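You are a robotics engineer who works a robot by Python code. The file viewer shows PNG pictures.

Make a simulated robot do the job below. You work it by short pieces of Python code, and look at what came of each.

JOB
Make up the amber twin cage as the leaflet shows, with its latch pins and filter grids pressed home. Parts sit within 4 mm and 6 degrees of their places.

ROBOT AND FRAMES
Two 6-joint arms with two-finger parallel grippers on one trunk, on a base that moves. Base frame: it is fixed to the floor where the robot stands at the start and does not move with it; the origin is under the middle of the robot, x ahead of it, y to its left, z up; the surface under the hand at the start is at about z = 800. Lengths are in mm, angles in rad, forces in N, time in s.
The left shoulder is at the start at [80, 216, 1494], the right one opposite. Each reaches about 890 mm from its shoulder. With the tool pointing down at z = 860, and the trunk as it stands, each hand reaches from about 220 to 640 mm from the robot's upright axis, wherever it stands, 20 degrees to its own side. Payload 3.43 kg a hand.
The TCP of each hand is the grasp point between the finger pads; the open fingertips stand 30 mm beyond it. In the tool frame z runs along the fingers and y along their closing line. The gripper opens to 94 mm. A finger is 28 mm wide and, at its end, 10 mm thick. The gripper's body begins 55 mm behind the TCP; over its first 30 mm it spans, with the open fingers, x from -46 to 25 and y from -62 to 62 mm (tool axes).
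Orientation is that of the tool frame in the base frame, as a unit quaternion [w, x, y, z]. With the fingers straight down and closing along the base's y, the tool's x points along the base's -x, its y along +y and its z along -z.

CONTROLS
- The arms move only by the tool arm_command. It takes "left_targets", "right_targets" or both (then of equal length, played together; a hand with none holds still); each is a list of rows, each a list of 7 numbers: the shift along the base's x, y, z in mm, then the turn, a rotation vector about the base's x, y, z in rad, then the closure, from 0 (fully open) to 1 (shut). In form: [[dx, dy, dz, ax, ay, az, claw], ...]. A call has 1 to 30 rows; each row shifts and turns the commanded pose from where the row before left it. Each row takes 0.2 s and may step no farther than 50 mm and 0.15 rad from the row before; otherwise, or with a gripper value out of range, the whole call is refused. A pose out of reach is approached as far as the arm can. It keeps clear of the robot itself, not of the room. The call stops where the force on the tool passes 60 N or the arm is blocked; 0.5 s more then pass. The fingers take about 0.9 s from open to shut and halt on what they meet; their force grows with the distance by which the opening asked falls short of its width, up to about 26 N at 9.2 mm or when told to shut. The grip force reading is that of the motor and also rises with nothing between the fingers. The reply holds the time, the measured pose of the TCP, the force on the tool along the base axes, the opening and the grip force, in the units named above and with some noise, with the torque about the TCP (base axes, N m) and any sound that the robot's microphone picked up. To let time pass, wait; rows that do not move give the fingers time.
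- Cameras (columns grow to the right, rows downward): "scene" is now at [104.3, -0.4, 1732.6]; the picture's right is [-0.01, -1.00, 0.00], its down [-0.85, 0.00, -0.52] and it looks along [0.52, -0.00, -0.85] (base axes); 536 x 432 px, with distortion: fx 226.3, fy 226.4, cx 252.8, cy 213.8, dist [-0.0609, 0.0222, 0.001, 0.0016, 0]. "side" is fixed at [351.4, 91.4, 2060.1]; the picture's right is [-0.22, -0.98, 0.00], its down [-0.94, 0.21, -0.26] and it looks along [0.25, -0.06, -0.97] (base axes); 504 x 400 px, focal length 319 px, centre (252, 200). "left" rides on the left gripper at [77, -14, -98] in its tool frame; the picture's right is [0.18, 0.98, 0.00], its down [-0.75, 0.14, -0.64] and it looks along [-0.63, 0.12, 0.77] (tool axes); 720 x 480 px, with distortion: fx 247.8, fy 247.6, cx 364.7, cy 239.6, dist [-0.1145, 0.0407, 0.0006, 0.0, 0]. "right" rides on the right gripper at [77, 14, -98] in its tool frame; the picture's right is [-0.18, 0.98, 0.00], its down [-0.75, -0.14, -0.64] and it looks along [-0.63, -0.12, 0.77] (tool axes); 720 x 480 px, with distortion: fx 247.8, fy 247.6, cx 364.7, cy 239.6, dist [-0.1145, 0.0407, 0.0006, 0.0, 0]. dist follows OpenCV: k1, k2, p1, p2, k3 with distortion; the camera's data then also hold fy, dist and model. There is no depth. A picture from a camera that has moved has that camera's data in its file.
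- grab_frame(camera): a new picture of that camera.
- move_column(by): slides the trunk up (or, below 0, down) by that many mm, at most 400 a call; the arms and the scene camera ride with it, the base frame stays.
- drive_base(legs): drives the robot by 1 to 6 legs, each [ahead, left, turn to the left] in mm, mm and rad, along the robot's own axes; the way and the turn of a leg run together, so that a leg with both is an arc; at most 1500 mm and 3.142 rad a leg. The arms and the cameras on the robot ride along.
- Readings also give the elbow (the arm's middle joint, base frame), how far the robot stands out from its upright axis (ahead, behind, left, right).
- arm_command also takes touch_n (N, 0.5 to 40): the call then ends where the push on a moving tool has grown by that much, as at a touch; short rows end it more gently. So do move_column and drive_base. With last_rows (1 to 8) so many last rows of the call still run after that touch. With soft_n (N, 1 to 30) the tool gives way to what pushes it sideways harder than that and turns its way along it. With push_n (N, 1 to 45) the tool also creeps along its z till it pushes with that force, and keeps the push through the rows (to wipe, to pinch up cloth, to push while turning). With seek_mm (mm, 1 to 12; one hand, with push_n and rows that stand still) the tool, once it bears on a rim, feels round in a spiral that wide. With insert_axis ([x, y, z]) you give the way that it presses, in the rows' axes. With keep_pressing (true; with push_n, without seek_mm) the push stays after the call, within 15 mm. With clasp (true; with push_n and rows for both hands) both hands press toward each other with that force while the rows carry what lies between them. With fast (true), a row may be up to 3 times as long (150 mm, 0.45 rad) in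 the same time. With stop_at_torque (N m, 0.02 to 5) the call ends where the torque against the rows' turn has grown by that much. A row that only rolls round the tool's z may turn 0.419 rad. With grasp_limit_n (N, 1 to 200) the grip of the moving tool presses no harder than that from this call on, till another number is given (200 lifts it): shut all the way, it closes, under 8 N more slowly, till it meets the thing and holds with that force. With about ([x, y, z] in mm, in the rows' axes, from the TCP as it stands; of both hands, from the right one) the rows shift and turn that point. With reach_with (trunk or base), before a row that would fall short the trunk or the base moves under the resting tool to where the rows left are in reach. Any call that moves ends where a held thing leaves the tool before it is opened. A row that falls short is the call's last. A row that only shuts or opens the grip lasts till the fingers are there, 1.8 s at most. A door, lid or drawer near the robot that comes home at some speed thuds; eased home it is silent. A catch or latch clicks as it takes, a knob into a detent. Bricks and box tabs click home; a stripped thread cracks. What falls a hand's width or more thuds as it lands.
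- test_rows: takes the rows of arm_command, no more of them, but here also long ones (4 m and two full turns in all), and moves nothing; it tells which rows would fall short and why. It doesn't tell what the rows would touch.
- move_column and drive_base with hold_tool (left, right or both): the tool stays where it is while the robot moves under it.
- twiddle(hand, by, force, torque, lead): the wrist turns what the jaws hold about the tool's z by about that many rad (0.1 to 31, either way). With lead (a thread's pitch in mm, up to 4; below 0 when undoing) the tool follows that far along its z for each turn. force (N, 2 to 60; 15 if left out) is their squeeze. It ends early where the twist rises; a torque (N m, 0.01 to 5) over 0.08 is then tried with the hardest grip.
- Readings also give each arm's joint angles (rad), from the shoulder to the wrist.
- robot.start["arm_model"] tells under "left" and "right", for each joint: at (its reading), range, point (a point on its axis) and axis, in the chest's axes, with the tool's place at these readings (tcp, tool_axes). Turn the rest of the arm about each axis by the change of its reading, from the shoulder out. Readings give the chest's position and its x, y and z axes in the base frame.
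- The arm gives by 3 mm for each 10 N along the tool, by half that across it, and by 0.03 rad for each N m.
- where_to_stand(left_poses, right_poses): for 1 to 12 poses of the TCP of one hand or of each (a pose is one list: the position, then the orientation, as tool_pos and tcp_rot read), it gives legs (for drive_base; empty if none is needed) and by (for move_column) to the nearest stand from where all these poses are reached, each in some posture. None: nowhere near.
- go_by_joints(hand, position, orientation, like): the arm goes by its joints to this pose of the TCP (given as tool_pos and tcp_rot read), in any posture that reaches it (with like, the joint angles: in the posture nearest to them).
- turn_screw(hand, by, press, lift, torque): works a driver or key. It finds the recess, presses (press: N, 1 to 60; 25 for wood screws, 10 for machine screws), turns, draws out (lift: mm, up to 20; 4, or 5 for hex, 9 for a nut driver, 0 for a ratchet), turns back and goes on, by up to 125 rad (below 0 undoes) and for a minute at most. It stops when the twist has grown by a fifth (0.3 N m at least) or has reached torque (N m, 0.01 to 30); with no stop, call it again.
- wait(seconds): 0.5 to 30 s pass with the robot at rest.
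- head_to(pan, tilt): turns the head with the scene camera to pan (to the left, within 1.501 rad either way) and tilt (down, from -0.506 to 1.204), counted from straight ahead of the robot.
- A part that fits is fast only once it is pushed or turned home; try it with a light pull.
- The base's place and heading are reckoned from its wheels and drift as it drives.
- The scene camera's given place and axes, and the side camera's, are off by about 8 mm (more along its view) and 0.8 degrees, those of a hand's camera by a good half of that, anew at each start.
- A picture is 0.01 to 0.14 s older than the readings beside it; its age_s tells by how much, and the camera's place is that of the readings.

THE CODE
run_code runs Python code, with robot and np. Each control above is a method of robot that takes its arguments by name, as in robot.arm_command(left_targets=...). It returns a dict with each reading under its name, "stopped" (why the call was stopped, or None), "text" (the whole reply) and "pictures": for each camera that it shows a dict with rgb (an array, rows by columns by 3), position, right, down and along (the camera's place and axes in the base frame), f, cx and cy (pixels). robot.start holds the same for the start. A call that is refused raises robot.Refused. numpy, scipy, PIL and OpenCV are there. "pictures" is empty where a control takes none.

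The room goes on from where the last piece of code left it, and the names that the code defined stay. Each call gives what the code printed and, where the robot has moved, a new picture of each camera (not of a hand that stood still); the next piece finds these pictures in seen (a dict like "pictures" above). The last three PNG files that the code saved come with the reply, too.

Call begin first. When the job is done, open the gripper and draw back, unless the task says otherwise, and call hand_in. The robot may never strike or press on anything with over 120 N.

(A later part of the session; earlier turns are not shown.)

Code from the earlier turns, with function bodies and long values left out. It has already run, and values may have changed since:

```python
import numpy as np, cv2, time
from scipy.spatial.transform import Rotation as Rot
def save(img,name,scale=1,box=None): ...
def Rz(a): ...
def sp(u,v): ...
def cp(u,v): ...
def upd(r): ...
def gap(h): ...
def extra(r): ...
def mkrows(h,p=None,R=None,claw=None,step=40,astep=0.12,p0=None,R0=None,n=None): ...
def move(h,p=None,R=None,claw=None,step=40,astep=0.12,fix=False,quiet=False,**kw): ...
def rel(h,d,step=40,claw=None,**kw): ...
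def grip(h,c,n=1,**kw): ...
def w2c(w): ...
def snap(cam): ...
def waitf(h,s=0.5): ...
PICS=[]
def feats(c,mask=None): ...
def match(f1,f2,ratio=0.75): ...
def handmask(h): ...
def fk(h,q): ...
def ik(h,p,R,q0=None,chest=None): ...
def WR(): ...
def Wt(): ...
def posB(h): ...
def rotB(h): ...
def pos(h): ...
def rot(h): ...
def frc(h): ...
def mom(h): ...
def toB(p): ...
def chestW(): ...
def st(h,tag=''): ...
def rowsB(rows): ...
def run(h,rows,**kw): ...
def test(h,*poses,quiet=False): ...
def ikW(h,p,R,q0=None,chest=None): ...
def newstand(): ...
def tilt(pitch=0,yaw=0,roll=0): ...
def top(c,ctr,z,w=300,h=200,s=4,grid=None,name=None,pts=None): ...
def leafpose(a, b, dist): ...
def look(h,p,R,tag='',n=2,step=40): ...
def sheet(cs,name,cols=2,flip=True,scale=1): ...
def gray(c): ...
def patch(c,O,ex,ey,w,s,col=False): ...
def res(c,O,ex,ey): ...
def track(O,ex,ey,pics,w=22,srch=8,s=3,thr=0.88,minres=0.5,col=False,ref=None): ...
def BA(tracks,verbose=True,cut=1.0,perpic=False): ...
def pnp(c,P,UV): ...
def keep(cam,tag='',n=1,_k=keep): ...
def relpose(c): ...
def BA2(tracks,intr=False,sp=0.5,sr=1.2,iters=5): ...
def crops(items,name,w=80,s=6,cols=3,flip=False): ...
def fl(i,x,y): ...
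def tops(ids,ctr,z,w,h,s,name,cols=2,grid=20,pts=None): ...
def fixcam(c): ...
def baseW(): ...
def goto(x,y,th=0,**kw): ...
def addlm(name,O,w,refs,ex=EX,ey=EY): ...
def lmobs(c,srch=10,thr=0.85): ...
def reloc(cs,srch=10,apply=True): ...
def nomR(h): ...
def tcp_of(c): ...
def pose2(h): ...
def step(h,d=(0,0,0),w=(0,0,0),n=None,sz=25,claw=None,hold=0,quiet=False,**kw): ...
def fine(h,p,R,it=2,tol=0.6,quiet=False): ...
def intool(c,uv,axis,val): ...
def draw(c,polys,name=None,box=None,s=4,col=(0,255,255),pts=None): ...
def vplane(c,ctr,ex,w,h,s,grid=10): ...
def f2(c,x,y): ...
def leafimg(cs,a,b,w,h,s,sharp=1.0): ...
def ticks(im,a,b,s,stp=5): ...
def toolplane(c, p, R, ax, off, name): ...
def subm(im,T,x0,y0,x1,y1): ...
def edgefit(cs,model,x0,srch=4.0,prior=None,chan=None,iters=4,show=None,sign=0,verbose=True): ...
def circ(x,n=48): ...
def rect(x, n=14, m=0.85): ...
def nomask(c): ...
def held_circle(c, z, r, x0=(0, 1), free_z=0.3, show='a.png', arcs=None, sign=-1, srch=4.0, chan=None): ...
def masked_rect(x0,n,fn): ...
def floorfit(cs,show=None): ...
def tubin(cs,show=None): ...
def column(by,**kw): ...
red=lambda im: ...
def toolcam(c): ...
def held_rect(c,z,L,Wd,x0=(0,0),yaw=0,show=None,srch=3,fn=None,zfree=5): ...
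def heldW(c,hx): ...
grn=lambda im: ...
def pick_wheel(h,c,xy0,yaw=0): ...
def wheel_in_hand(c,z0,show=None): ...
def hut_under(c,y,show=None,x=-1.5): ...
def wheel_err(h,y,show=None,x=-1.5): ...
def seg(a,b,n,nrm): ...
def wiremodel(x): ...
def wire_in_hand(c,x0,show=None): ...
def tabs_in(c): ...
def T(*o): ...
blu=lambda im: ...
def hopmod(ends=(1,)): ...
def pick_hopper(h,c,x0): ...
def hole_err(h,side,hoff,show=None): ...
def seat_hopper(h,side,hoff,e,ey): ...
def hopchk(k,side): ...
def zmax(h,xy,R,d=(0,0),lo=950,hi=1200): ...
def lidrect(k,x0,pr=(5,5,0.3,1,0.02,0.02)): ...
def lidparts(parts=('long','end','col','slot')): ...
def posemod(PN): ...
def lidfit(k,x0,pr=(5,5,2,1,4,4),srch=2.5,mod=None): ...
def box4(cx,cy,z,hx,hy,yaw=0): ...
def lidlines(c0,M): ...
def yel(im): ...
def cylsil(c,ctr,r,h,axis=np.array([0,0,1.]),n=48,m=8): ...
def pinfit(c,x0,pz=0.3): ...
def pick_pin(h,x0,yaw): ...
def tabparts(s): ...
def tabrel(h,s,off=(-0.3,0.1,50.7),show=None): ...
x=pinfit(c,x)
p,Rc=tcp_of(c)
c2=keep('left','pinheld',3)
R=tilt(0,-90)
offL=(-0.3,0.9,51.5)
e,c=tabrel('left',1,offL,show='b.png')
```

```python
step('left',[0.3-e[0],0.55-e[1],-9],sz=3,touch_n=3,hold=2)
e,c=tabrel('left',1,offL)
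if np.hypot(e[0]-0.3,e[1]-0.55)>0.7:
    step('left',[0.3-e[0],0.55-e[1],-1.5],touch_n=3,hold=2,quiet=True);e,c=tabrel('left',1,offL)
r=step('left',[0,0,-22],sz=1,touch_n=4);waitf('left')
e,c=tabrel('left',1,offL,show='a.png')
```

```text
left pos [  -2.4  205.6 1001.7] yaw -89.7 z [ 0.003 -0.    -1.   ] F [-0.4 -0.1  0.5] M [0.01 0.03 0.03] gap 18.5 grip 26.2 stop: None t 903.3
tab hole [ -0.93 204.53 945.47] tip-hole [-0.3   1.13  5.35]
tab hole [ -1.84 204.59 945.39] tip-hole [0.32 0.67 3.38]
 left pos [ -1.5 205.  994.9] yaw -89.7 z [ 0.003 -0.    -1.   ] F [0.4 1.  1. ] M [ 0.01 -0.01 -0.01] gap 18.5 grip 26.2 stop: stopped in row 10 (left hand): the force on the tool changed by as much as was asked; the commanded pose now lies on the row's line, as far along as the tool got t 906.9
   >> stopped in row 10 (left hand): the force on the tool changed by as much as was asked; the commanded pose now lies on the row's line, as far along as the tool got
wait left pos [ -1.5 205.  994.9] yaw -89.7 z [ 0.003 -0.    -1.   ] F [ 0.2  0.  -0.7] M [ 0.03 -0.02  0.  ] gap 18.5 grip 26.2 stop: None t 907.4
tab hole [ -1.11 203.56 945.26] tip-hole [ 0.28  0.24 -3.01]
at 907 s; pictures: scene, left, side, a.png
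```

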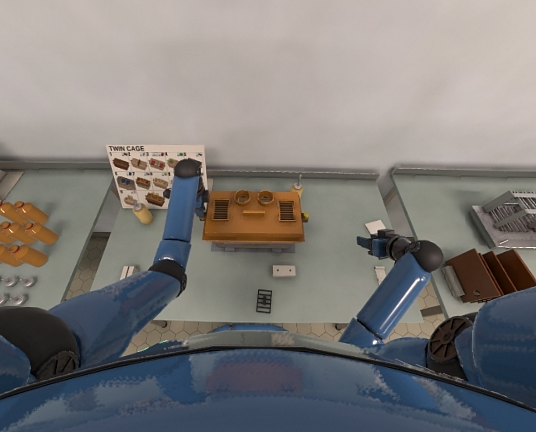

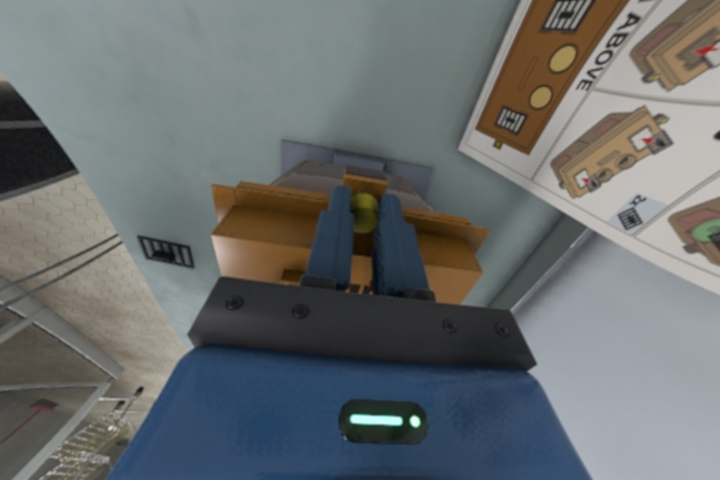

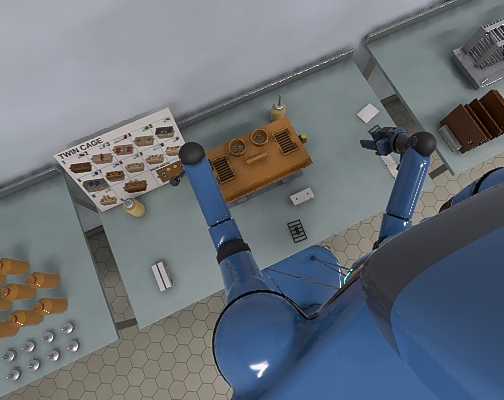

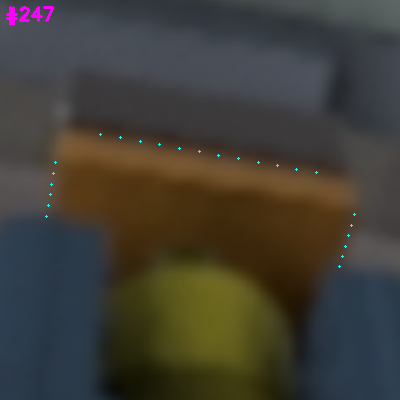

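```python
r=upd(robot.arm_command(left_targets=[[0,0,0,0,0,0,1.0]]*3,push_n=12,seek_mm=3))
st('left')
e,c=tabrel('left',1,offL,show='a.png')
```

```text
left pos [ -1.4 203.9 981.7] yaw -89.6 z [ 0.002  0.001 -1.   ] F [-1.8  0.5  1. ] M [-0.01  0.08  0.01] gap 18.5 grip 25.7 stop: stopped in row 3 (left hand): it sank and bears again, or is held from two sides; the commanded pose is now the measured one t 911.6
   >> the left tool went since the first touch: [0.2, 0.1, -7.0]
   >> heard: snap
   >> stopped in row 3 (left hand): it sank and bears again, or is held from two sides; the commanded pose is now the measured one
tab hole [ -4.45 204.03 945.39] tip-hole [  3.84   0.9  -14.59]
at 912 s; pictures: scene, left, side, a.png
```

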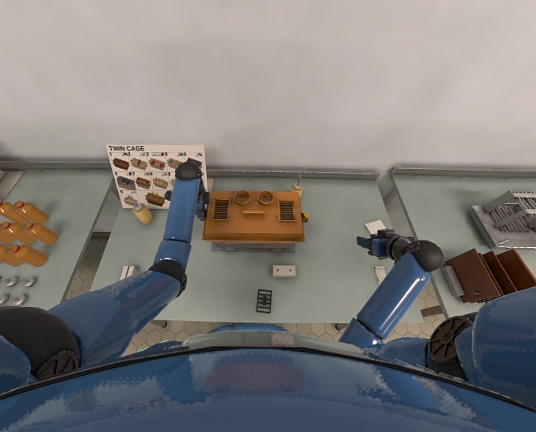

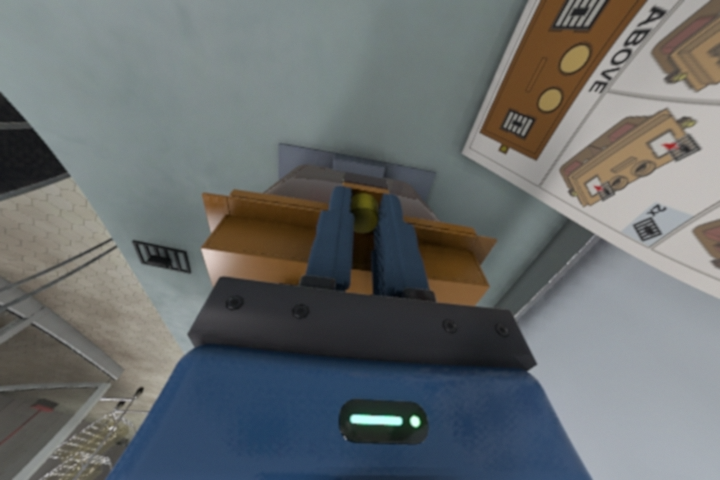

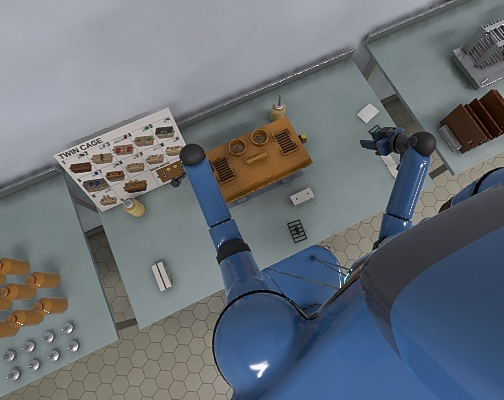

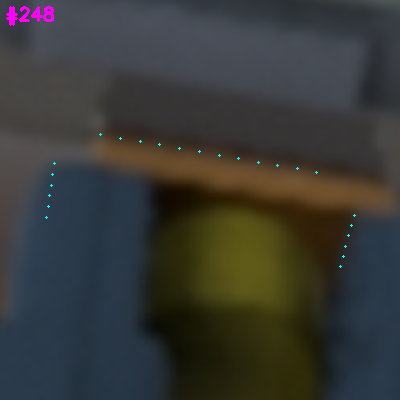

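```python
def press_pull(h,Fp=18,Fq=2.8):
    z0=pos(h)[2]
    for i in range(10):
        r=step(h,[0,0,-1.4],hold=2,quiet=True);print(' press',pos(h).round(1),frc(h).round(1),r.get('heard'))
        if frc(h)[2]>Fp: break
    step(h,[0,0,frc(h)[2]*0.33],sz=2,hold=2,quiet=True);print(' eased',pos(h).round(1),frc(h).round(1))
    for i in range(9):
        r=step(h,[0,0,0.8],hold=2,quiet=True);print(' pull',pos(h).round(1),frc(h).round(1),r.get('heard'))
        if frc(h)[2]<-Fq or pos(h)[2]>z0+2: break
    step(h,[0,0,-2],hold=2,quiet=True);print(' back',pos(h).round(1),frc(h).round(1))
press_pull('left')
grip('left',w2c(40));step('left',[0,3,30],sz=6,touch_n=6)
move('left',(-60,270,1010),tilt(0,-70),quiet=True)
k=look('left',(-90,280,960),tilt(50,-40),'pinL',n=3)
if k is not None:
    save(vplane(k,(-1.5,204,945),(-0.64,-0.77,0),70,60,12,5),'b.png')
```

```text
press [ -1.6 204.  981.7] [-1.2  0.3  4.1] None
 press [ -1.5 204.  981.7] [-4.2  0.1  6.9] None
 press [ -1.5 204.  981.7] [-3.7  0.5  8.7] None
 press [ -1.5 204.  981.7] [-3.5  0.1 12.5] None
 press [ -1.5 204.  981.7] [-5.8  1.4 15.5] None
 press [ -1.4 203.9 981.6] [-4.7  0.9 16.4] None
 press [ -1.4 203.8 981.3] [-6.   1.6 20.8] None
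 eased [ -1.2 203.9 981.3] [-3.2 -1.3  5.5]
 pull [ -1.3 203.9 981.3] [-1.7  0.4  4.4] None
 pull [ -1.3 204.  981.3] [-0.7 -1.6  2.7] None
 pull [ -1.3 203.9 981.3] [ 0.2 -0.4  1. ] None
 pull [ -1.3 203.9 981.3] [-0.4 -0.3  0.2] None
 pull [ -1.2 203.9 981.3] [ 0.9 -0.2 -1.9] None
 pull [ -0.4 204.8 980.6] [-2.5  0.2 -4.8] None
 back [ -0.2 204.9 980.6] [-1.5 -0.2 -0.8]
grip left pos [ -0.1 203.9 982.1] yaw -89.6 z [ 0.004  0.001 -1.   ] F [ 0.6 -0.5  0.7] M [ 0.01 -0.01 -0.02] gap 40.1 grip 0.0 stop: None t 923.5
 left pos [  -0.2  208.4 1010.8] yaw -89.6 z [ 0.003  0.002 -1.   ] F [ 0.9 -0.4 -0.5] M [ 0.01 -0.03 -0.01] gap 40.1 grip 0.0 stop: None t 925.4
at 929 s; pictures: scene, left, side, b.png
```

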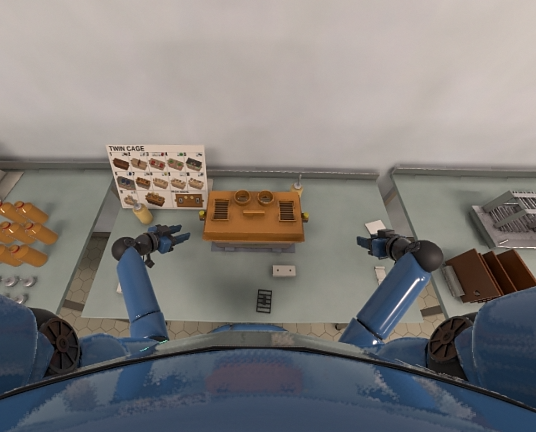

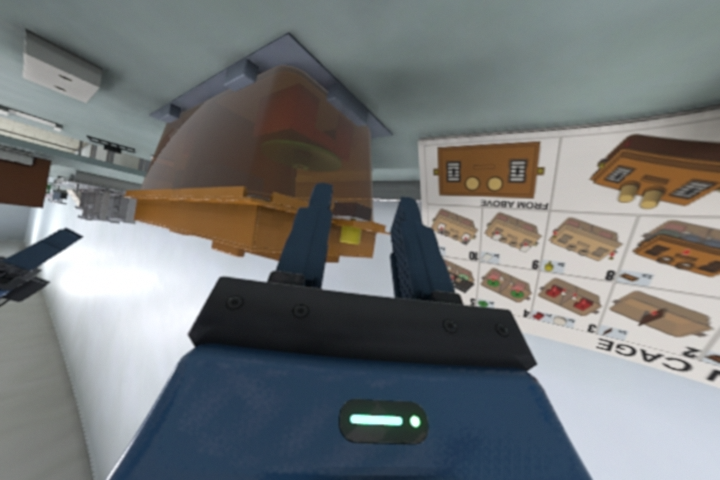

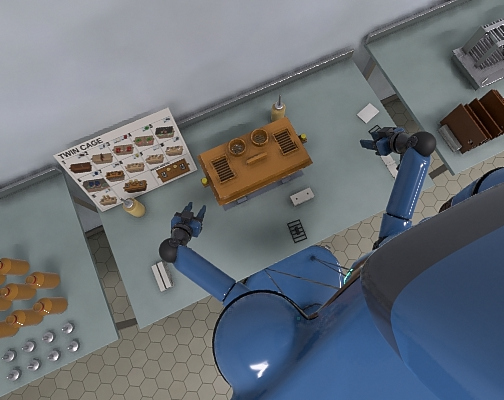

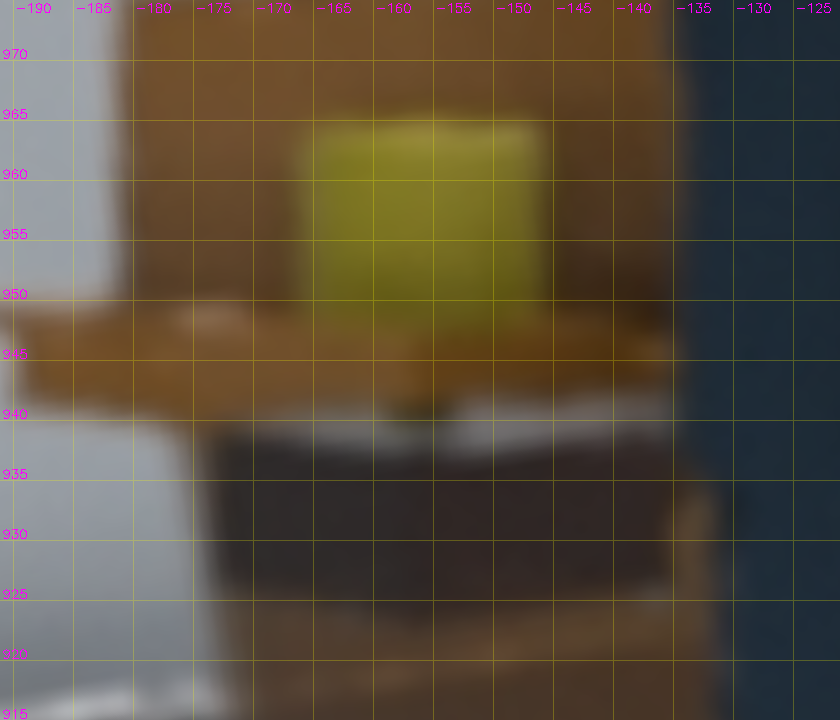

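```python
move('left',(-180,340,1030),tilt(45,-25),quiet=True)
move('left',(-250,330,1130),tilt(40,0),claw=0)
grip('right',0)
goto(-545,-160,np.radians(20))
print(pos('left'),pos('right'))
ks=[look('right',(-170,-200,1030),tilt(10,10),'reloc'),look('left',(-200,250,1100),tilt(35,0),'reloc'),look('left',(-170,120,1060),tilt(20,-5),'reloc')]
reloc(ks)
for k in ks:
    if k is not None: lidfit(k,[-1.2,-0.3,980.6,-90,0,0],pr=(5,5,2,1,4,4),srch=4)
```

```text
!! off target by [ 18.745 -13.353 -14.3  ]
 left pos [-160.5  326.6 1015.8] yaw -28.3 z [ 0.634 -0.345 -0.692] F [-0.   0.8 -0.3] M [ 0.05 -0.    0.01] gap 94.1 grip 0.1 stop: None t 931.4
   >> left hand out of reach, approached as far as the arm can: row 1 (row 1: the arm would meet the robot's body; short by 28.0 mm and 0.105 rad)
   !! off target by [  89.546   -3.446 -114.2  ]
grip right pos [-152.7 -378.2 1050.7] yaw 10.3 z [ 0.566  0.102 -0.818] F [-0.6  0.2 -1.1] M [-0.04 -0.    0.  ] gap 94.0 grip 0.0 stop: None t 932.4
drive stop: None [-543.133 -161.214    0.355]
[-272.27   279.631 1017.7  ] [ -19.863 -377.361 1051.   ]
reloc dx,dy,dth(mrad) [-0.36 -1.33 -1.51] shift at tub [-0.12 -2.15  0.  ]
 pic 250 14 med 0.23 [-0.7  0.9  1.4 -0.6 -1.2 -0.4] {'pinblock0': 0.3, 'pinblock1': 0.3, 'pinblock2': 0.4, 'pinblock3': 0.3, 'jigFR': 1.1, 'jigFL': 1.0}
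 pic 251 13 med 0.17 [ 0.8 -1.9  0.4  0.8  0.5  0.8] {'jigFL': 3.2}
 pic 252 4 med 0.53 [ 1.1  0.1 -0.8 -0.2  0.7 -0.2] {'pinblock0': 0.8, 'pinblock2': 0.4, 'jigFR': 0.7, 'jigFL': 0.2}
fit [ -3.43  -5.14 982.6  -89.62   1.53  -0.38] n 69 med 0.26 inl 0.77
fit [ -4.36   4.05 981.67 -90.32  -5.49  -0.66] n 125 med 0.37 inl 0.69
fit [ -1.32   0.05 981.25 -90.1    0.15   5.18] n 90 med 0.32 inl 0.76
at 941 s; pictures: scene, right, left, side
```

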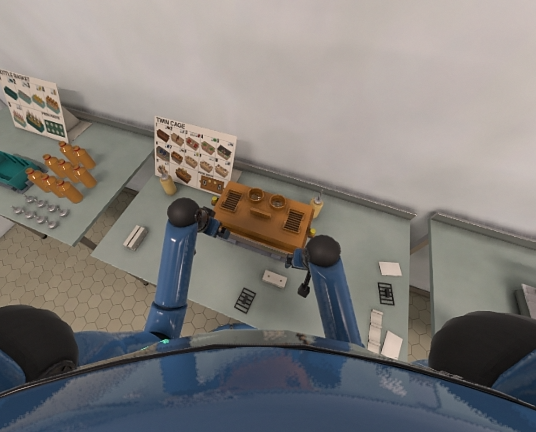

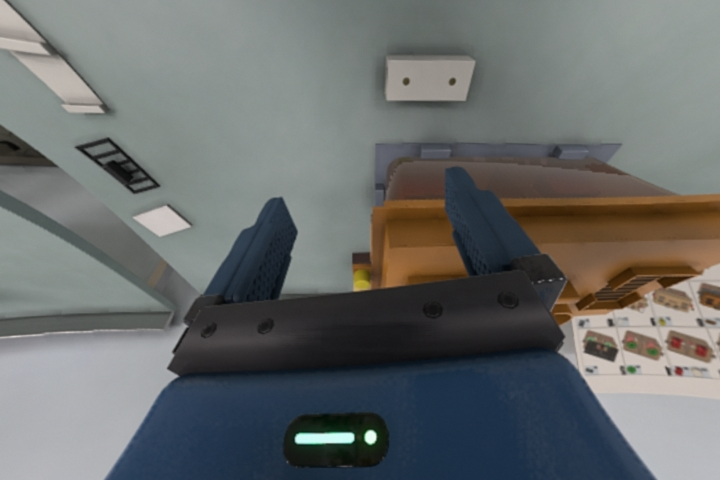

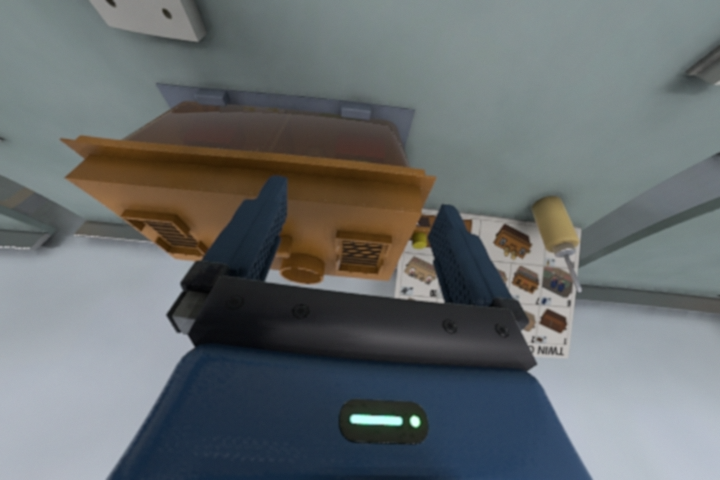

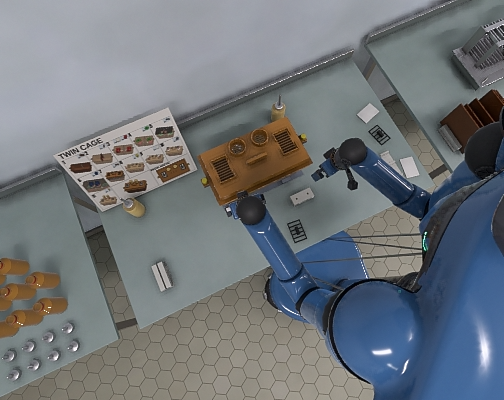

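```python
print(test('left',((-230,300,1130),tilt(40,15))));move('left',(-230,300,1130),tilt(40,15))
SK=[]
for p,R in [((-60,-480,980),tilt(0,0)),((40,-540,950),tilt(0,-30)),((-30,-580,930),tilt(0,0)),((-200,-600,930),tilt(0,0)),((-220,-640,930),tilt(0,-45))]:
    k=look('right',p,R,'sheets',n=3)
    if k is not None: SK.append(k)
print([k['id'] for k in SK]);sheet(SK,'a.png',cols=2)
```

```text
left 2 rows: every row is in reach
True
 left pos [-232.8  301.  1131.2] yaw 14.8 z [ 0.619  0.165 -0.768] F [ 0.2 -0.6 -0.5] M [-0.   -0.02  0.  ] gap 94.1 grip 0.1 stop: None t 942.7
[253, 254, 255, 256, 257]
at 954 s; pictures: scene, right, left, side, a.png
```

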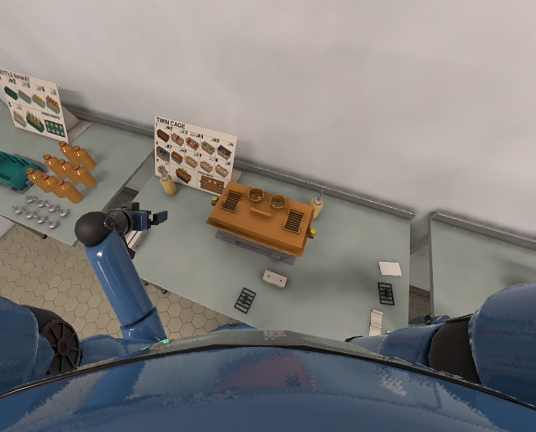

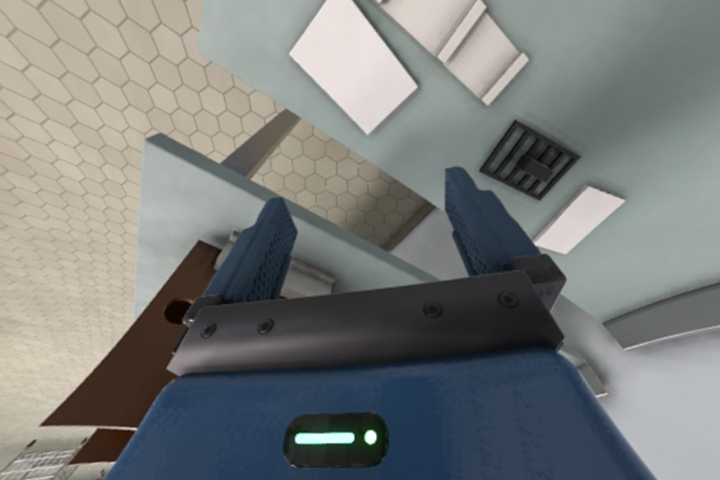

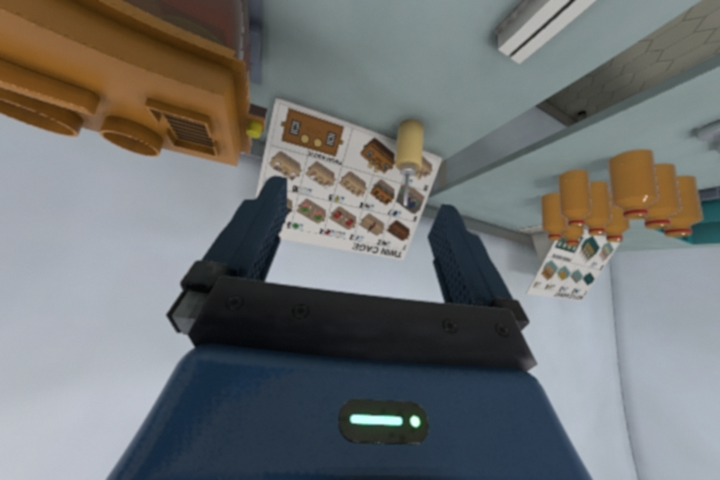

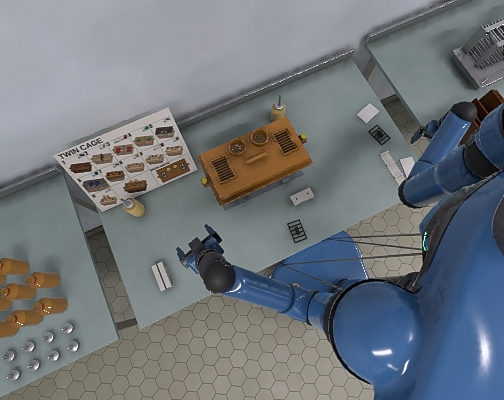

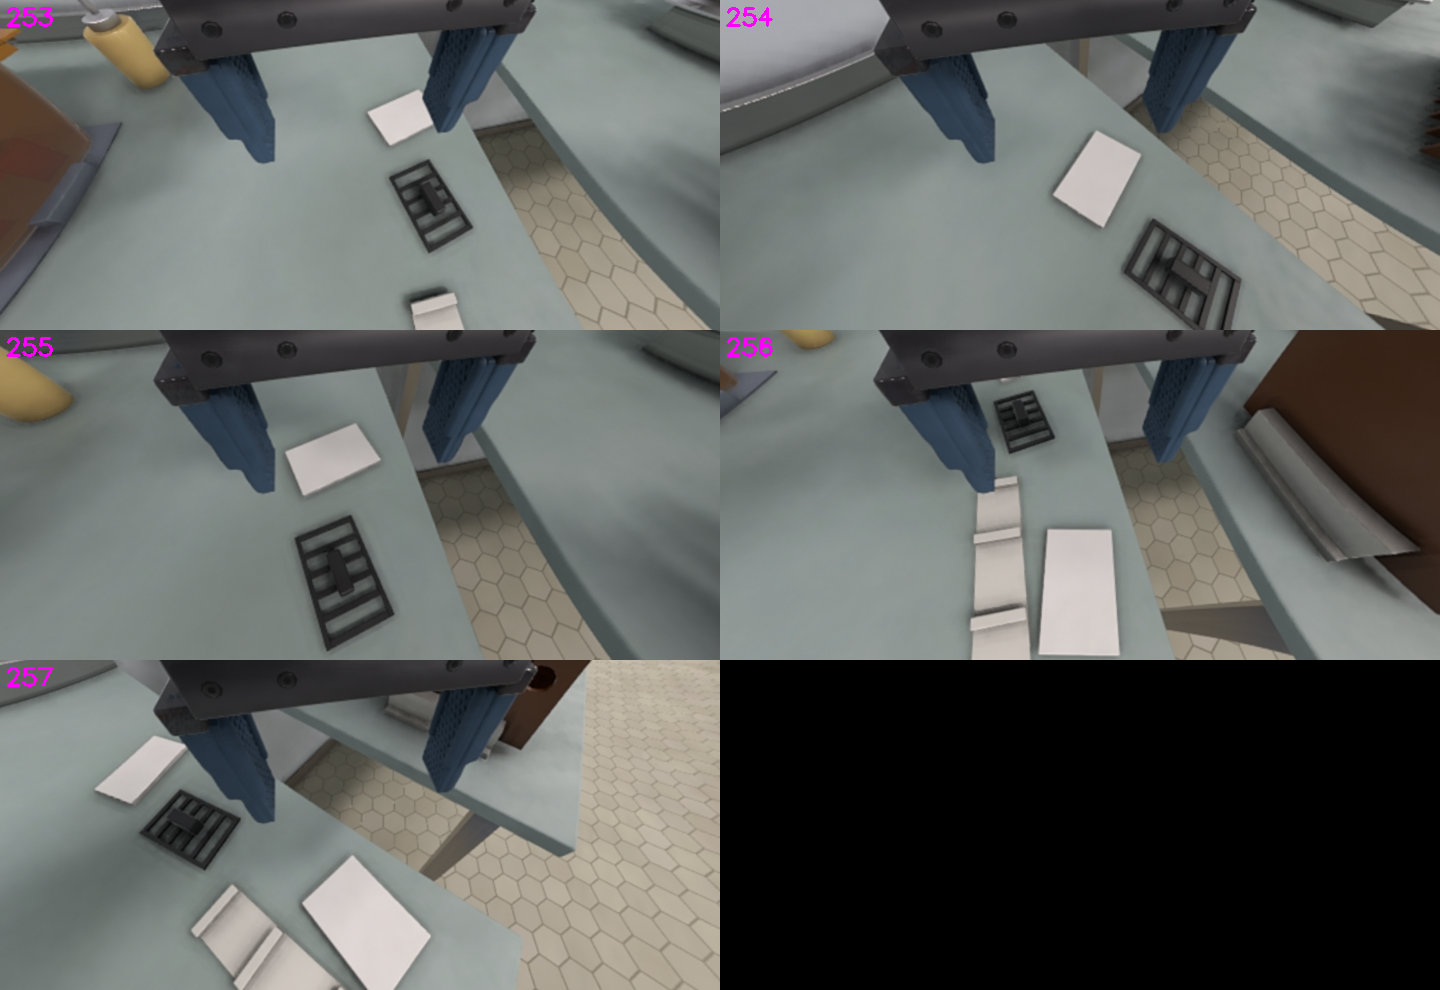

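```python
tops([255,254],(40,-590),803,140,140,5,'a.png',cols=2,grid=10)
tops([256,257],(-245,-600),803,160,160,4.5,'b.png',cols=2,grid=10)
```

```text
at 954 s; pictures: a.png, b.png
```

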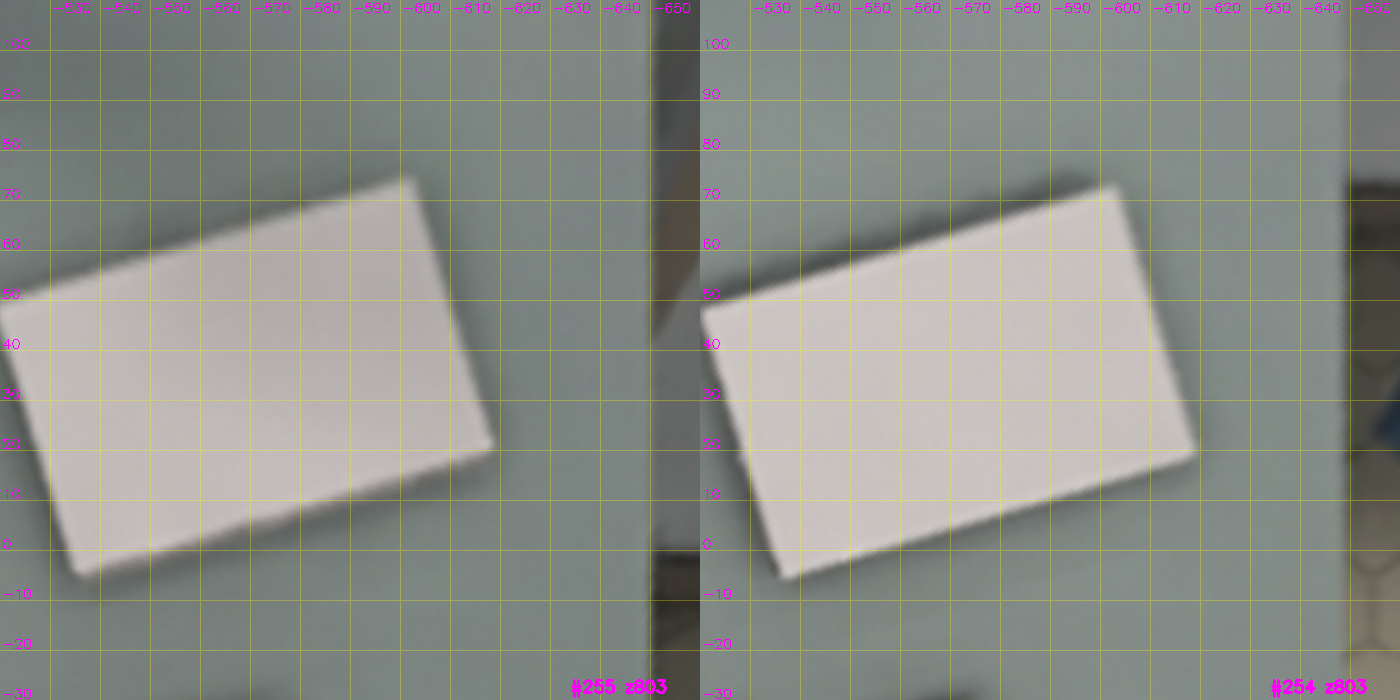

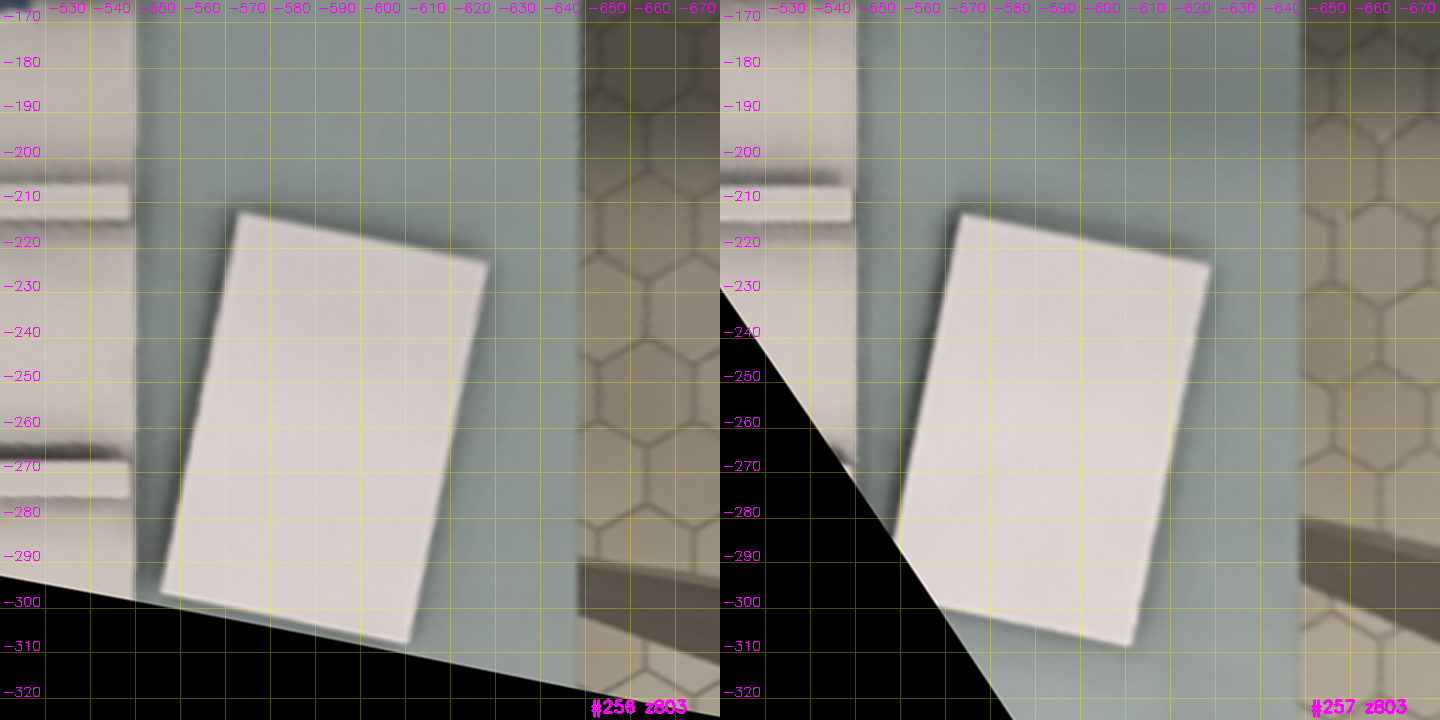

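```python
def wht(im):
    im=im.astype(np.float32);return im[...,0]
def shfit(cs,x0,pr=(5,5,0.5,3,1,1),srch=3,show=None):
    return edgefit(cs,lambda x:rect(x,n=20,m=0.85),x0,prior=list(pr),srch=srch,chan=wht,sign=-1,show=show)
SA=[34,-569,802.5,-73,86,56];SB=[-260,-592,802.5,-11.7,86,56]
for i in (253,254,255): shfit([PICS[i]],SA)
for i in (256,257): shfit([PICS[i]],SB)
crops([(PICS[201],(130,178)),(PICS[201],(50,137)),(PICS[197],(110,115)),(PICS[201],(60,103))],'a.png',w=70,s=6,cols=4)
save(vplane(PICS[201],(-302,-585,805),(-0.203,-0.979,0),90,24,14,2),'b.png')
```

```text
fit [  34.84 -568.7   802.54  -73.19   86.     57.01] n 48 med 0.06 inl 1.0
fit [  33.66 -569.7   802.59  -73.31   87.05   56.65] n 80 med 0.06 inl 1.0
fit [  34.86 -568.66  802.62  -73.23   87.52   57.18] n 73 med 0.05 inl 1.0
fit [-259.98 -591.98  802.59  -11.74   86.73   56.59] n 80 med 0.06 inl 1.0
fit [-260.48 -592.43  802.6   -11.75   86.82   56.75] n 72 med 0.02 inl 1.0
at 954 s; pictures: a.png, b.png
```

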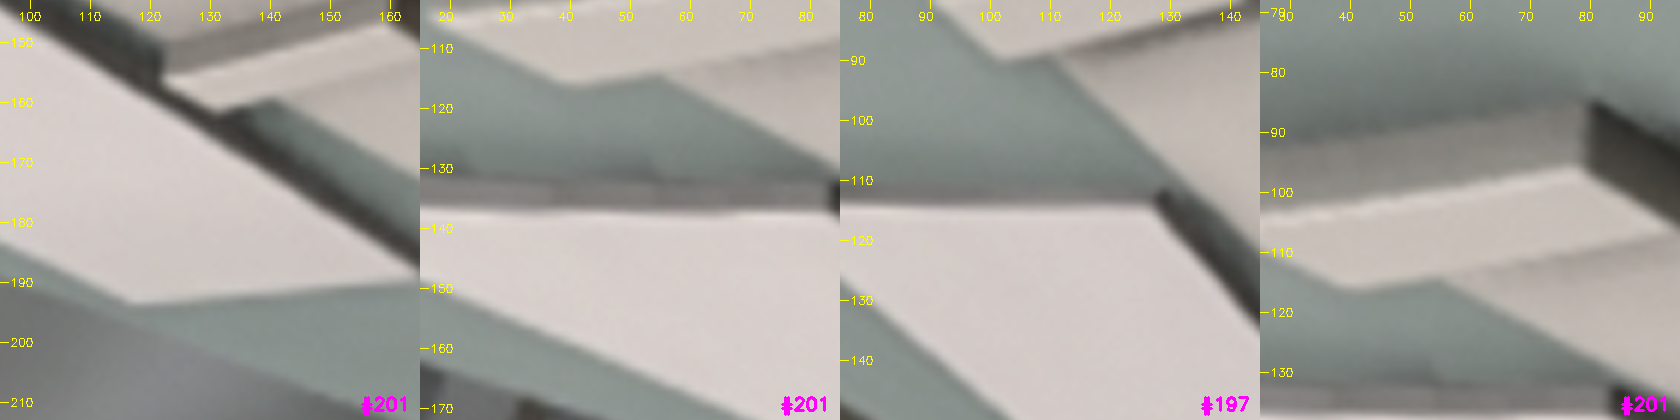

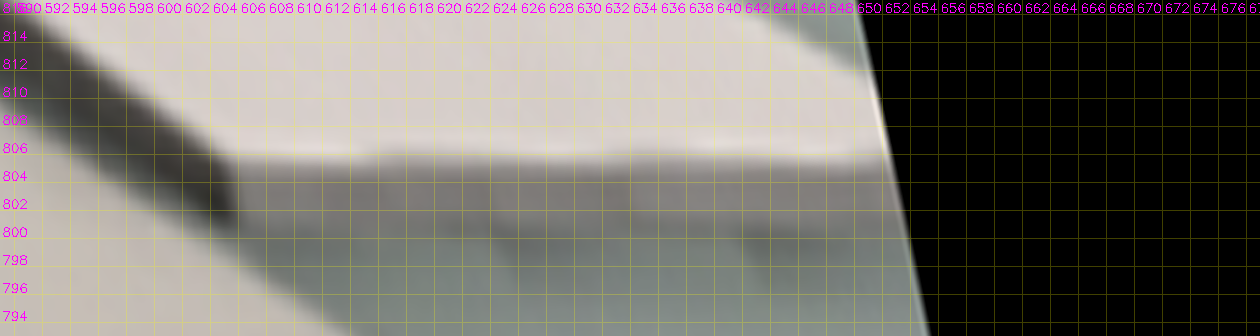

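```python
def lidcam(c,x):
    """camera copy in the lid's frame"""
    R=Rz(np.radians(x[3]))@Rot.from_rotvec([x[4]/1000,x[5]/1000,0]).as_matrix();d=dict(c)
    d.update(position=R.T@(c['position']-x[:3]),right=R.T@c['right'],down=R.T@c['down'],along=R.T@c['along']);return d
LC={}
for i in (203,201,197,196,193):
    x=lidfit(PICS[i],[-134,-343.7,847.3,0,0,0],pr=(5,5,2,1,5,5),srch=3.5);x=lidfit(PICS[i],x,pr=(5,5,2,1,8,8));LC[i]=lidcam(PICS[i],x)
save(np.vstack([np.hstack([top(LC[i],(-124.3,0),z,104,72,6,grid=4) for i in (203,201,197)]) for z in (9,11)]),'a.png')
```

```text
fit [-135.11 -343.24  847.37   -0.02    1.26   -2.14] n 98 med 0.1 inl 0.95
fit [-135.11 -343.25  847.56   -0.03    1.33   -3.58] n 98 med 0.11 inl 0.95
fit [-135.92 -343.64  846.6    -0.09    2.33    1.22] n 165 med 0.19 inl 0.8
fit [-136.06 -343.9   846.45   -0.19    3.61    2.34] n 161 med 0.18 inl 0.83
fit [-133.74 -344.86  846.24   -0.05   -0.69   -1.93] n 191 med 0.16 inl 0.91
fit [-133.73 -344.86  846.24   -0.05   -0.73   -1.96] n 191 med 0.16 inl 0.91
fit [-130.65 -344.63  848.37    0.1     9.72    1.15] n 280 med 0.18 inl 0.91
fit [-130.65 -344.63  848.38    0.1     9.97    1.11] n 280 med 0.18 inl 0.91
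fit [-132.44 -343.6   847.73    0.18   10.41   -1.44] n 154 med 0.18 inl 0.92
fit [-132.46 -343.61  847.74    0.18   11.     -1.63] n 155 med 0.18 inl 0.92
at 954 s; pictures: a.png
```

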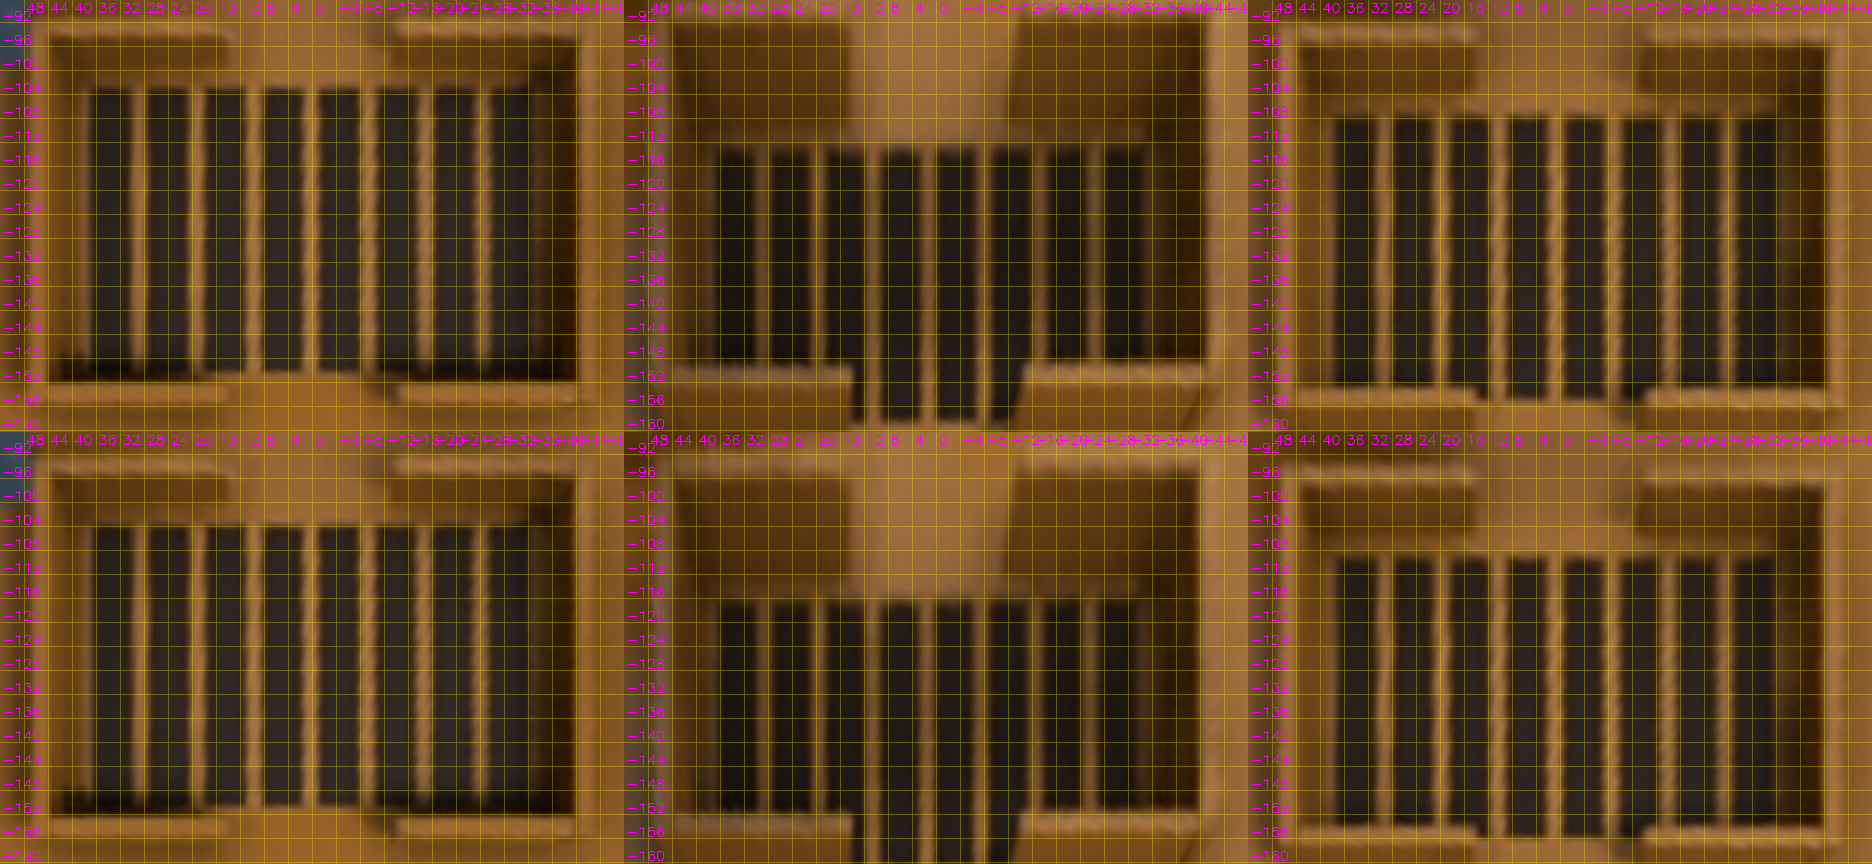

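```python
def shfit2(c,x0,pz=0.4,show=None,srch=3):
    return shfit([c],[x0[0],x0[1],x0[2],x0[3],85.8,56.0],pr=(5,5,pz,3,0.05,0.05),srch=srch,show=show)
def over_sheet(h,x0,along=0.,op=68,z=850):
    R=tilt(0,x0[3]);u=Rz(np.radians(x0[3]))@np.array([along,0,0])
    move(h,(x0[0]+u[0],x0[1]+u[1],890),R,claw=w2c(op),quiet=True);upd(robot.wait(seconds=0.5))
    c=keep(h,'sheet',2);x=shfit2(c,[x0[0],x0[1],805,x0[3]],srch=4)
    for zt in (z,839):
        p,Rc=tcp_of(c);off=Rc@np.array([0,-0.9 if h=='left' else 0.1,0]);u=Rz(np.radians(x[3]))@np.array([along,0,0])
        step(h,[x[0]+u[0]-p[0]+off[0],x[1]+u[1]-p[1]+off[1],zt-805+x[2]-p[2]],w=Rot.from_matrix(tilt(0,x[3])@Rc.T).as_rotvec(),sz=8,touch_n=4,hold=2)
        c=keep(h,'sheet',2);x=shfit2(c,x);p,Rc=tcp_of(c);print(' sheet in tool',(Rc.T@(x[:3]-p)).round(2),'yaw err',round(x[3]-np.degrees(np.arctan2(-Rc[0,1],Rc[1,1])),2))
    return c,x
move('right',(-100,-570,930),tilt(0,-60),quiet=True)
c,x=over_sheet('right',[34.3,-569,805,-73.2])
```

```text
fit [  33.89 -567.4   805.44  -73.19   85.8    56.01] n 80 med 0.08 inl 1.0
 right pos [  34.5 -569.2  851.1] yaw -73.3 z [-0.003 -0.    -1.   ] F [-0.3  0.8 -0.2] M [ 0.01 -0.    0.01] gap 67.5 grip 0.1 stop: None t 960.0
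fit [  33.62 -567.41  806.46  -73.22   85.8    56.  ] n 76 med 0.07 inl 1.0
 sheet in tool [ 1.2  -1.07 44.76] yaw err 0.05
 right pos [  32.1 -568.4  839.8] yaw -73.4 z [ 0.006  0.    -1.   ] F [ 0.3  0.1 -0.5] M [ 0.01 -0.01  0.03] gap 67.5 grip 0.1 stop: None t 960.9
fit [  33.95 -568.5   806.19  -73.33   85.81   55.96] n 80 med 0.07 inl 1.0
 sheet in tool [ 0.37  0.42 33.98] yaw err 0.04
at 961 s; pictures: scene, right, side
```

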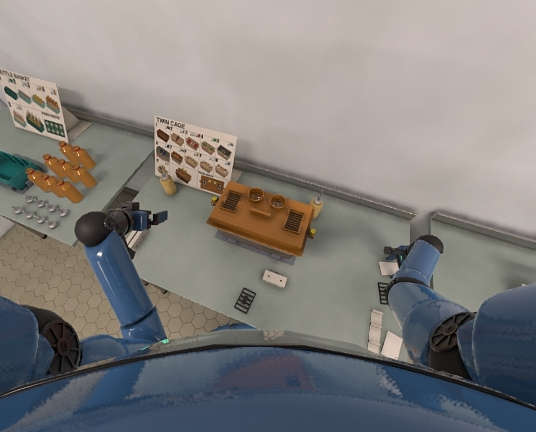

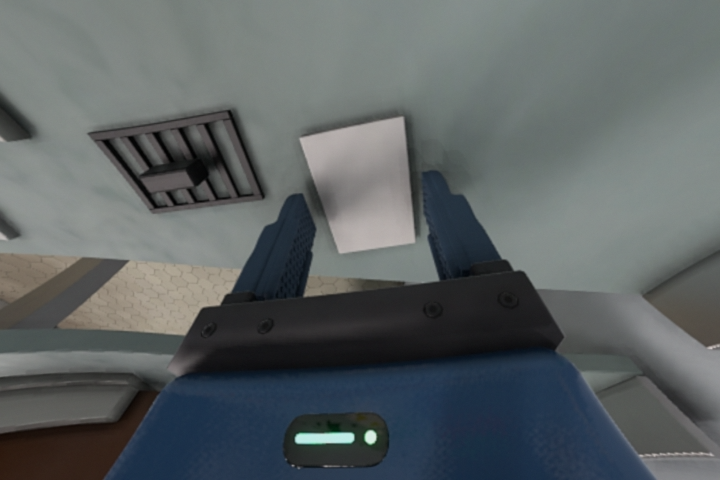

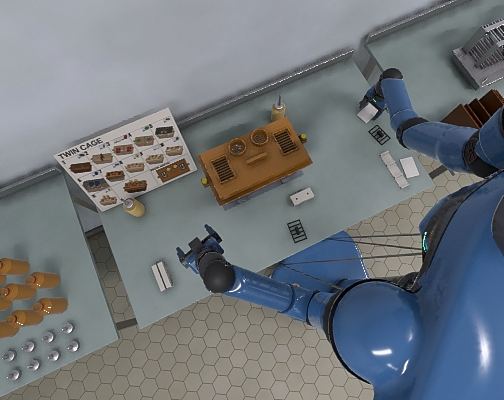

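```python
def inrel(h,x):
    c=keep(h,'sheet',3);x=shfit2(c,x,pz=1.0);p,Rc=tcp_of(c);t=Rc.T@(x[:3]-p);ye=x[3]-np.degrees(np.arctan2(-Rc[0,1],Rc[1,1]))
    print(' sheet in tool',t.round(2),'yaw err',round(ye,2),'tcp',p.round(1),'axis',Rc[:,2]);return c,x,t,Rc
p,Rc=tcp_of(c)
step('right',[0,0,-5],w=Rot.from_matrix(tilt(0,x[3])@Rc.T).as_rotvec(),sz=2,touch_n=3,hold=1)
r=step('right',[0,0,-8],sz=0.8,touch_n=2.5);waitf('right')
c,x,t,Rc=inrel('right',x)
```

```text
right pos [  33.6 -567.2  834. ] yaw -73.3 z [-0.003 -0.    -1.   ] F [ 0.2 -0.4  0.2] M [-0.01  0.01  0.  ] gap 67.5 grip 0.0 stop: None t 961.9
 right pos [  32.6 -568.7  831. ] yaw -73.3 z [ 0.  0. -1.] F [ 0.  -0.4  0.2] M [-0.02 -0.04 -0.01] gap 67.4 grip 0.0 stop: stopped in row 8 (right hand): the force on the tool changed by as much as was asked; the commanded pose now lies on the row's line, as far along as the tool got t 964.0
   >> stopped in row 8 (right hand): the force on the tool changed by as much as was asked; the commanded pose now lies on the row's line, as far along as the tool got
wait right pos [  32.6 -568.7  831. ] yaw -73.3 z [-0.003 -0.    -1.   ] F [-1.9  0.1  1.6] M [ 0.03 -0.03  0.01] gap 67.4 grip 0.1 stop: None t 964.5
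fit [  32.44 -567.48  806.05  -73.2    85.81   55.99] n 80 med 0.07 inl 1.0
 sheet in tool [-0.52  1.18 23.99] yaw err 0.02 tcp [  31.3 -567.3  830. ] axis [-0.005 -0.001 -1.   ]
at 964 s; pictures: scene, right, side
```

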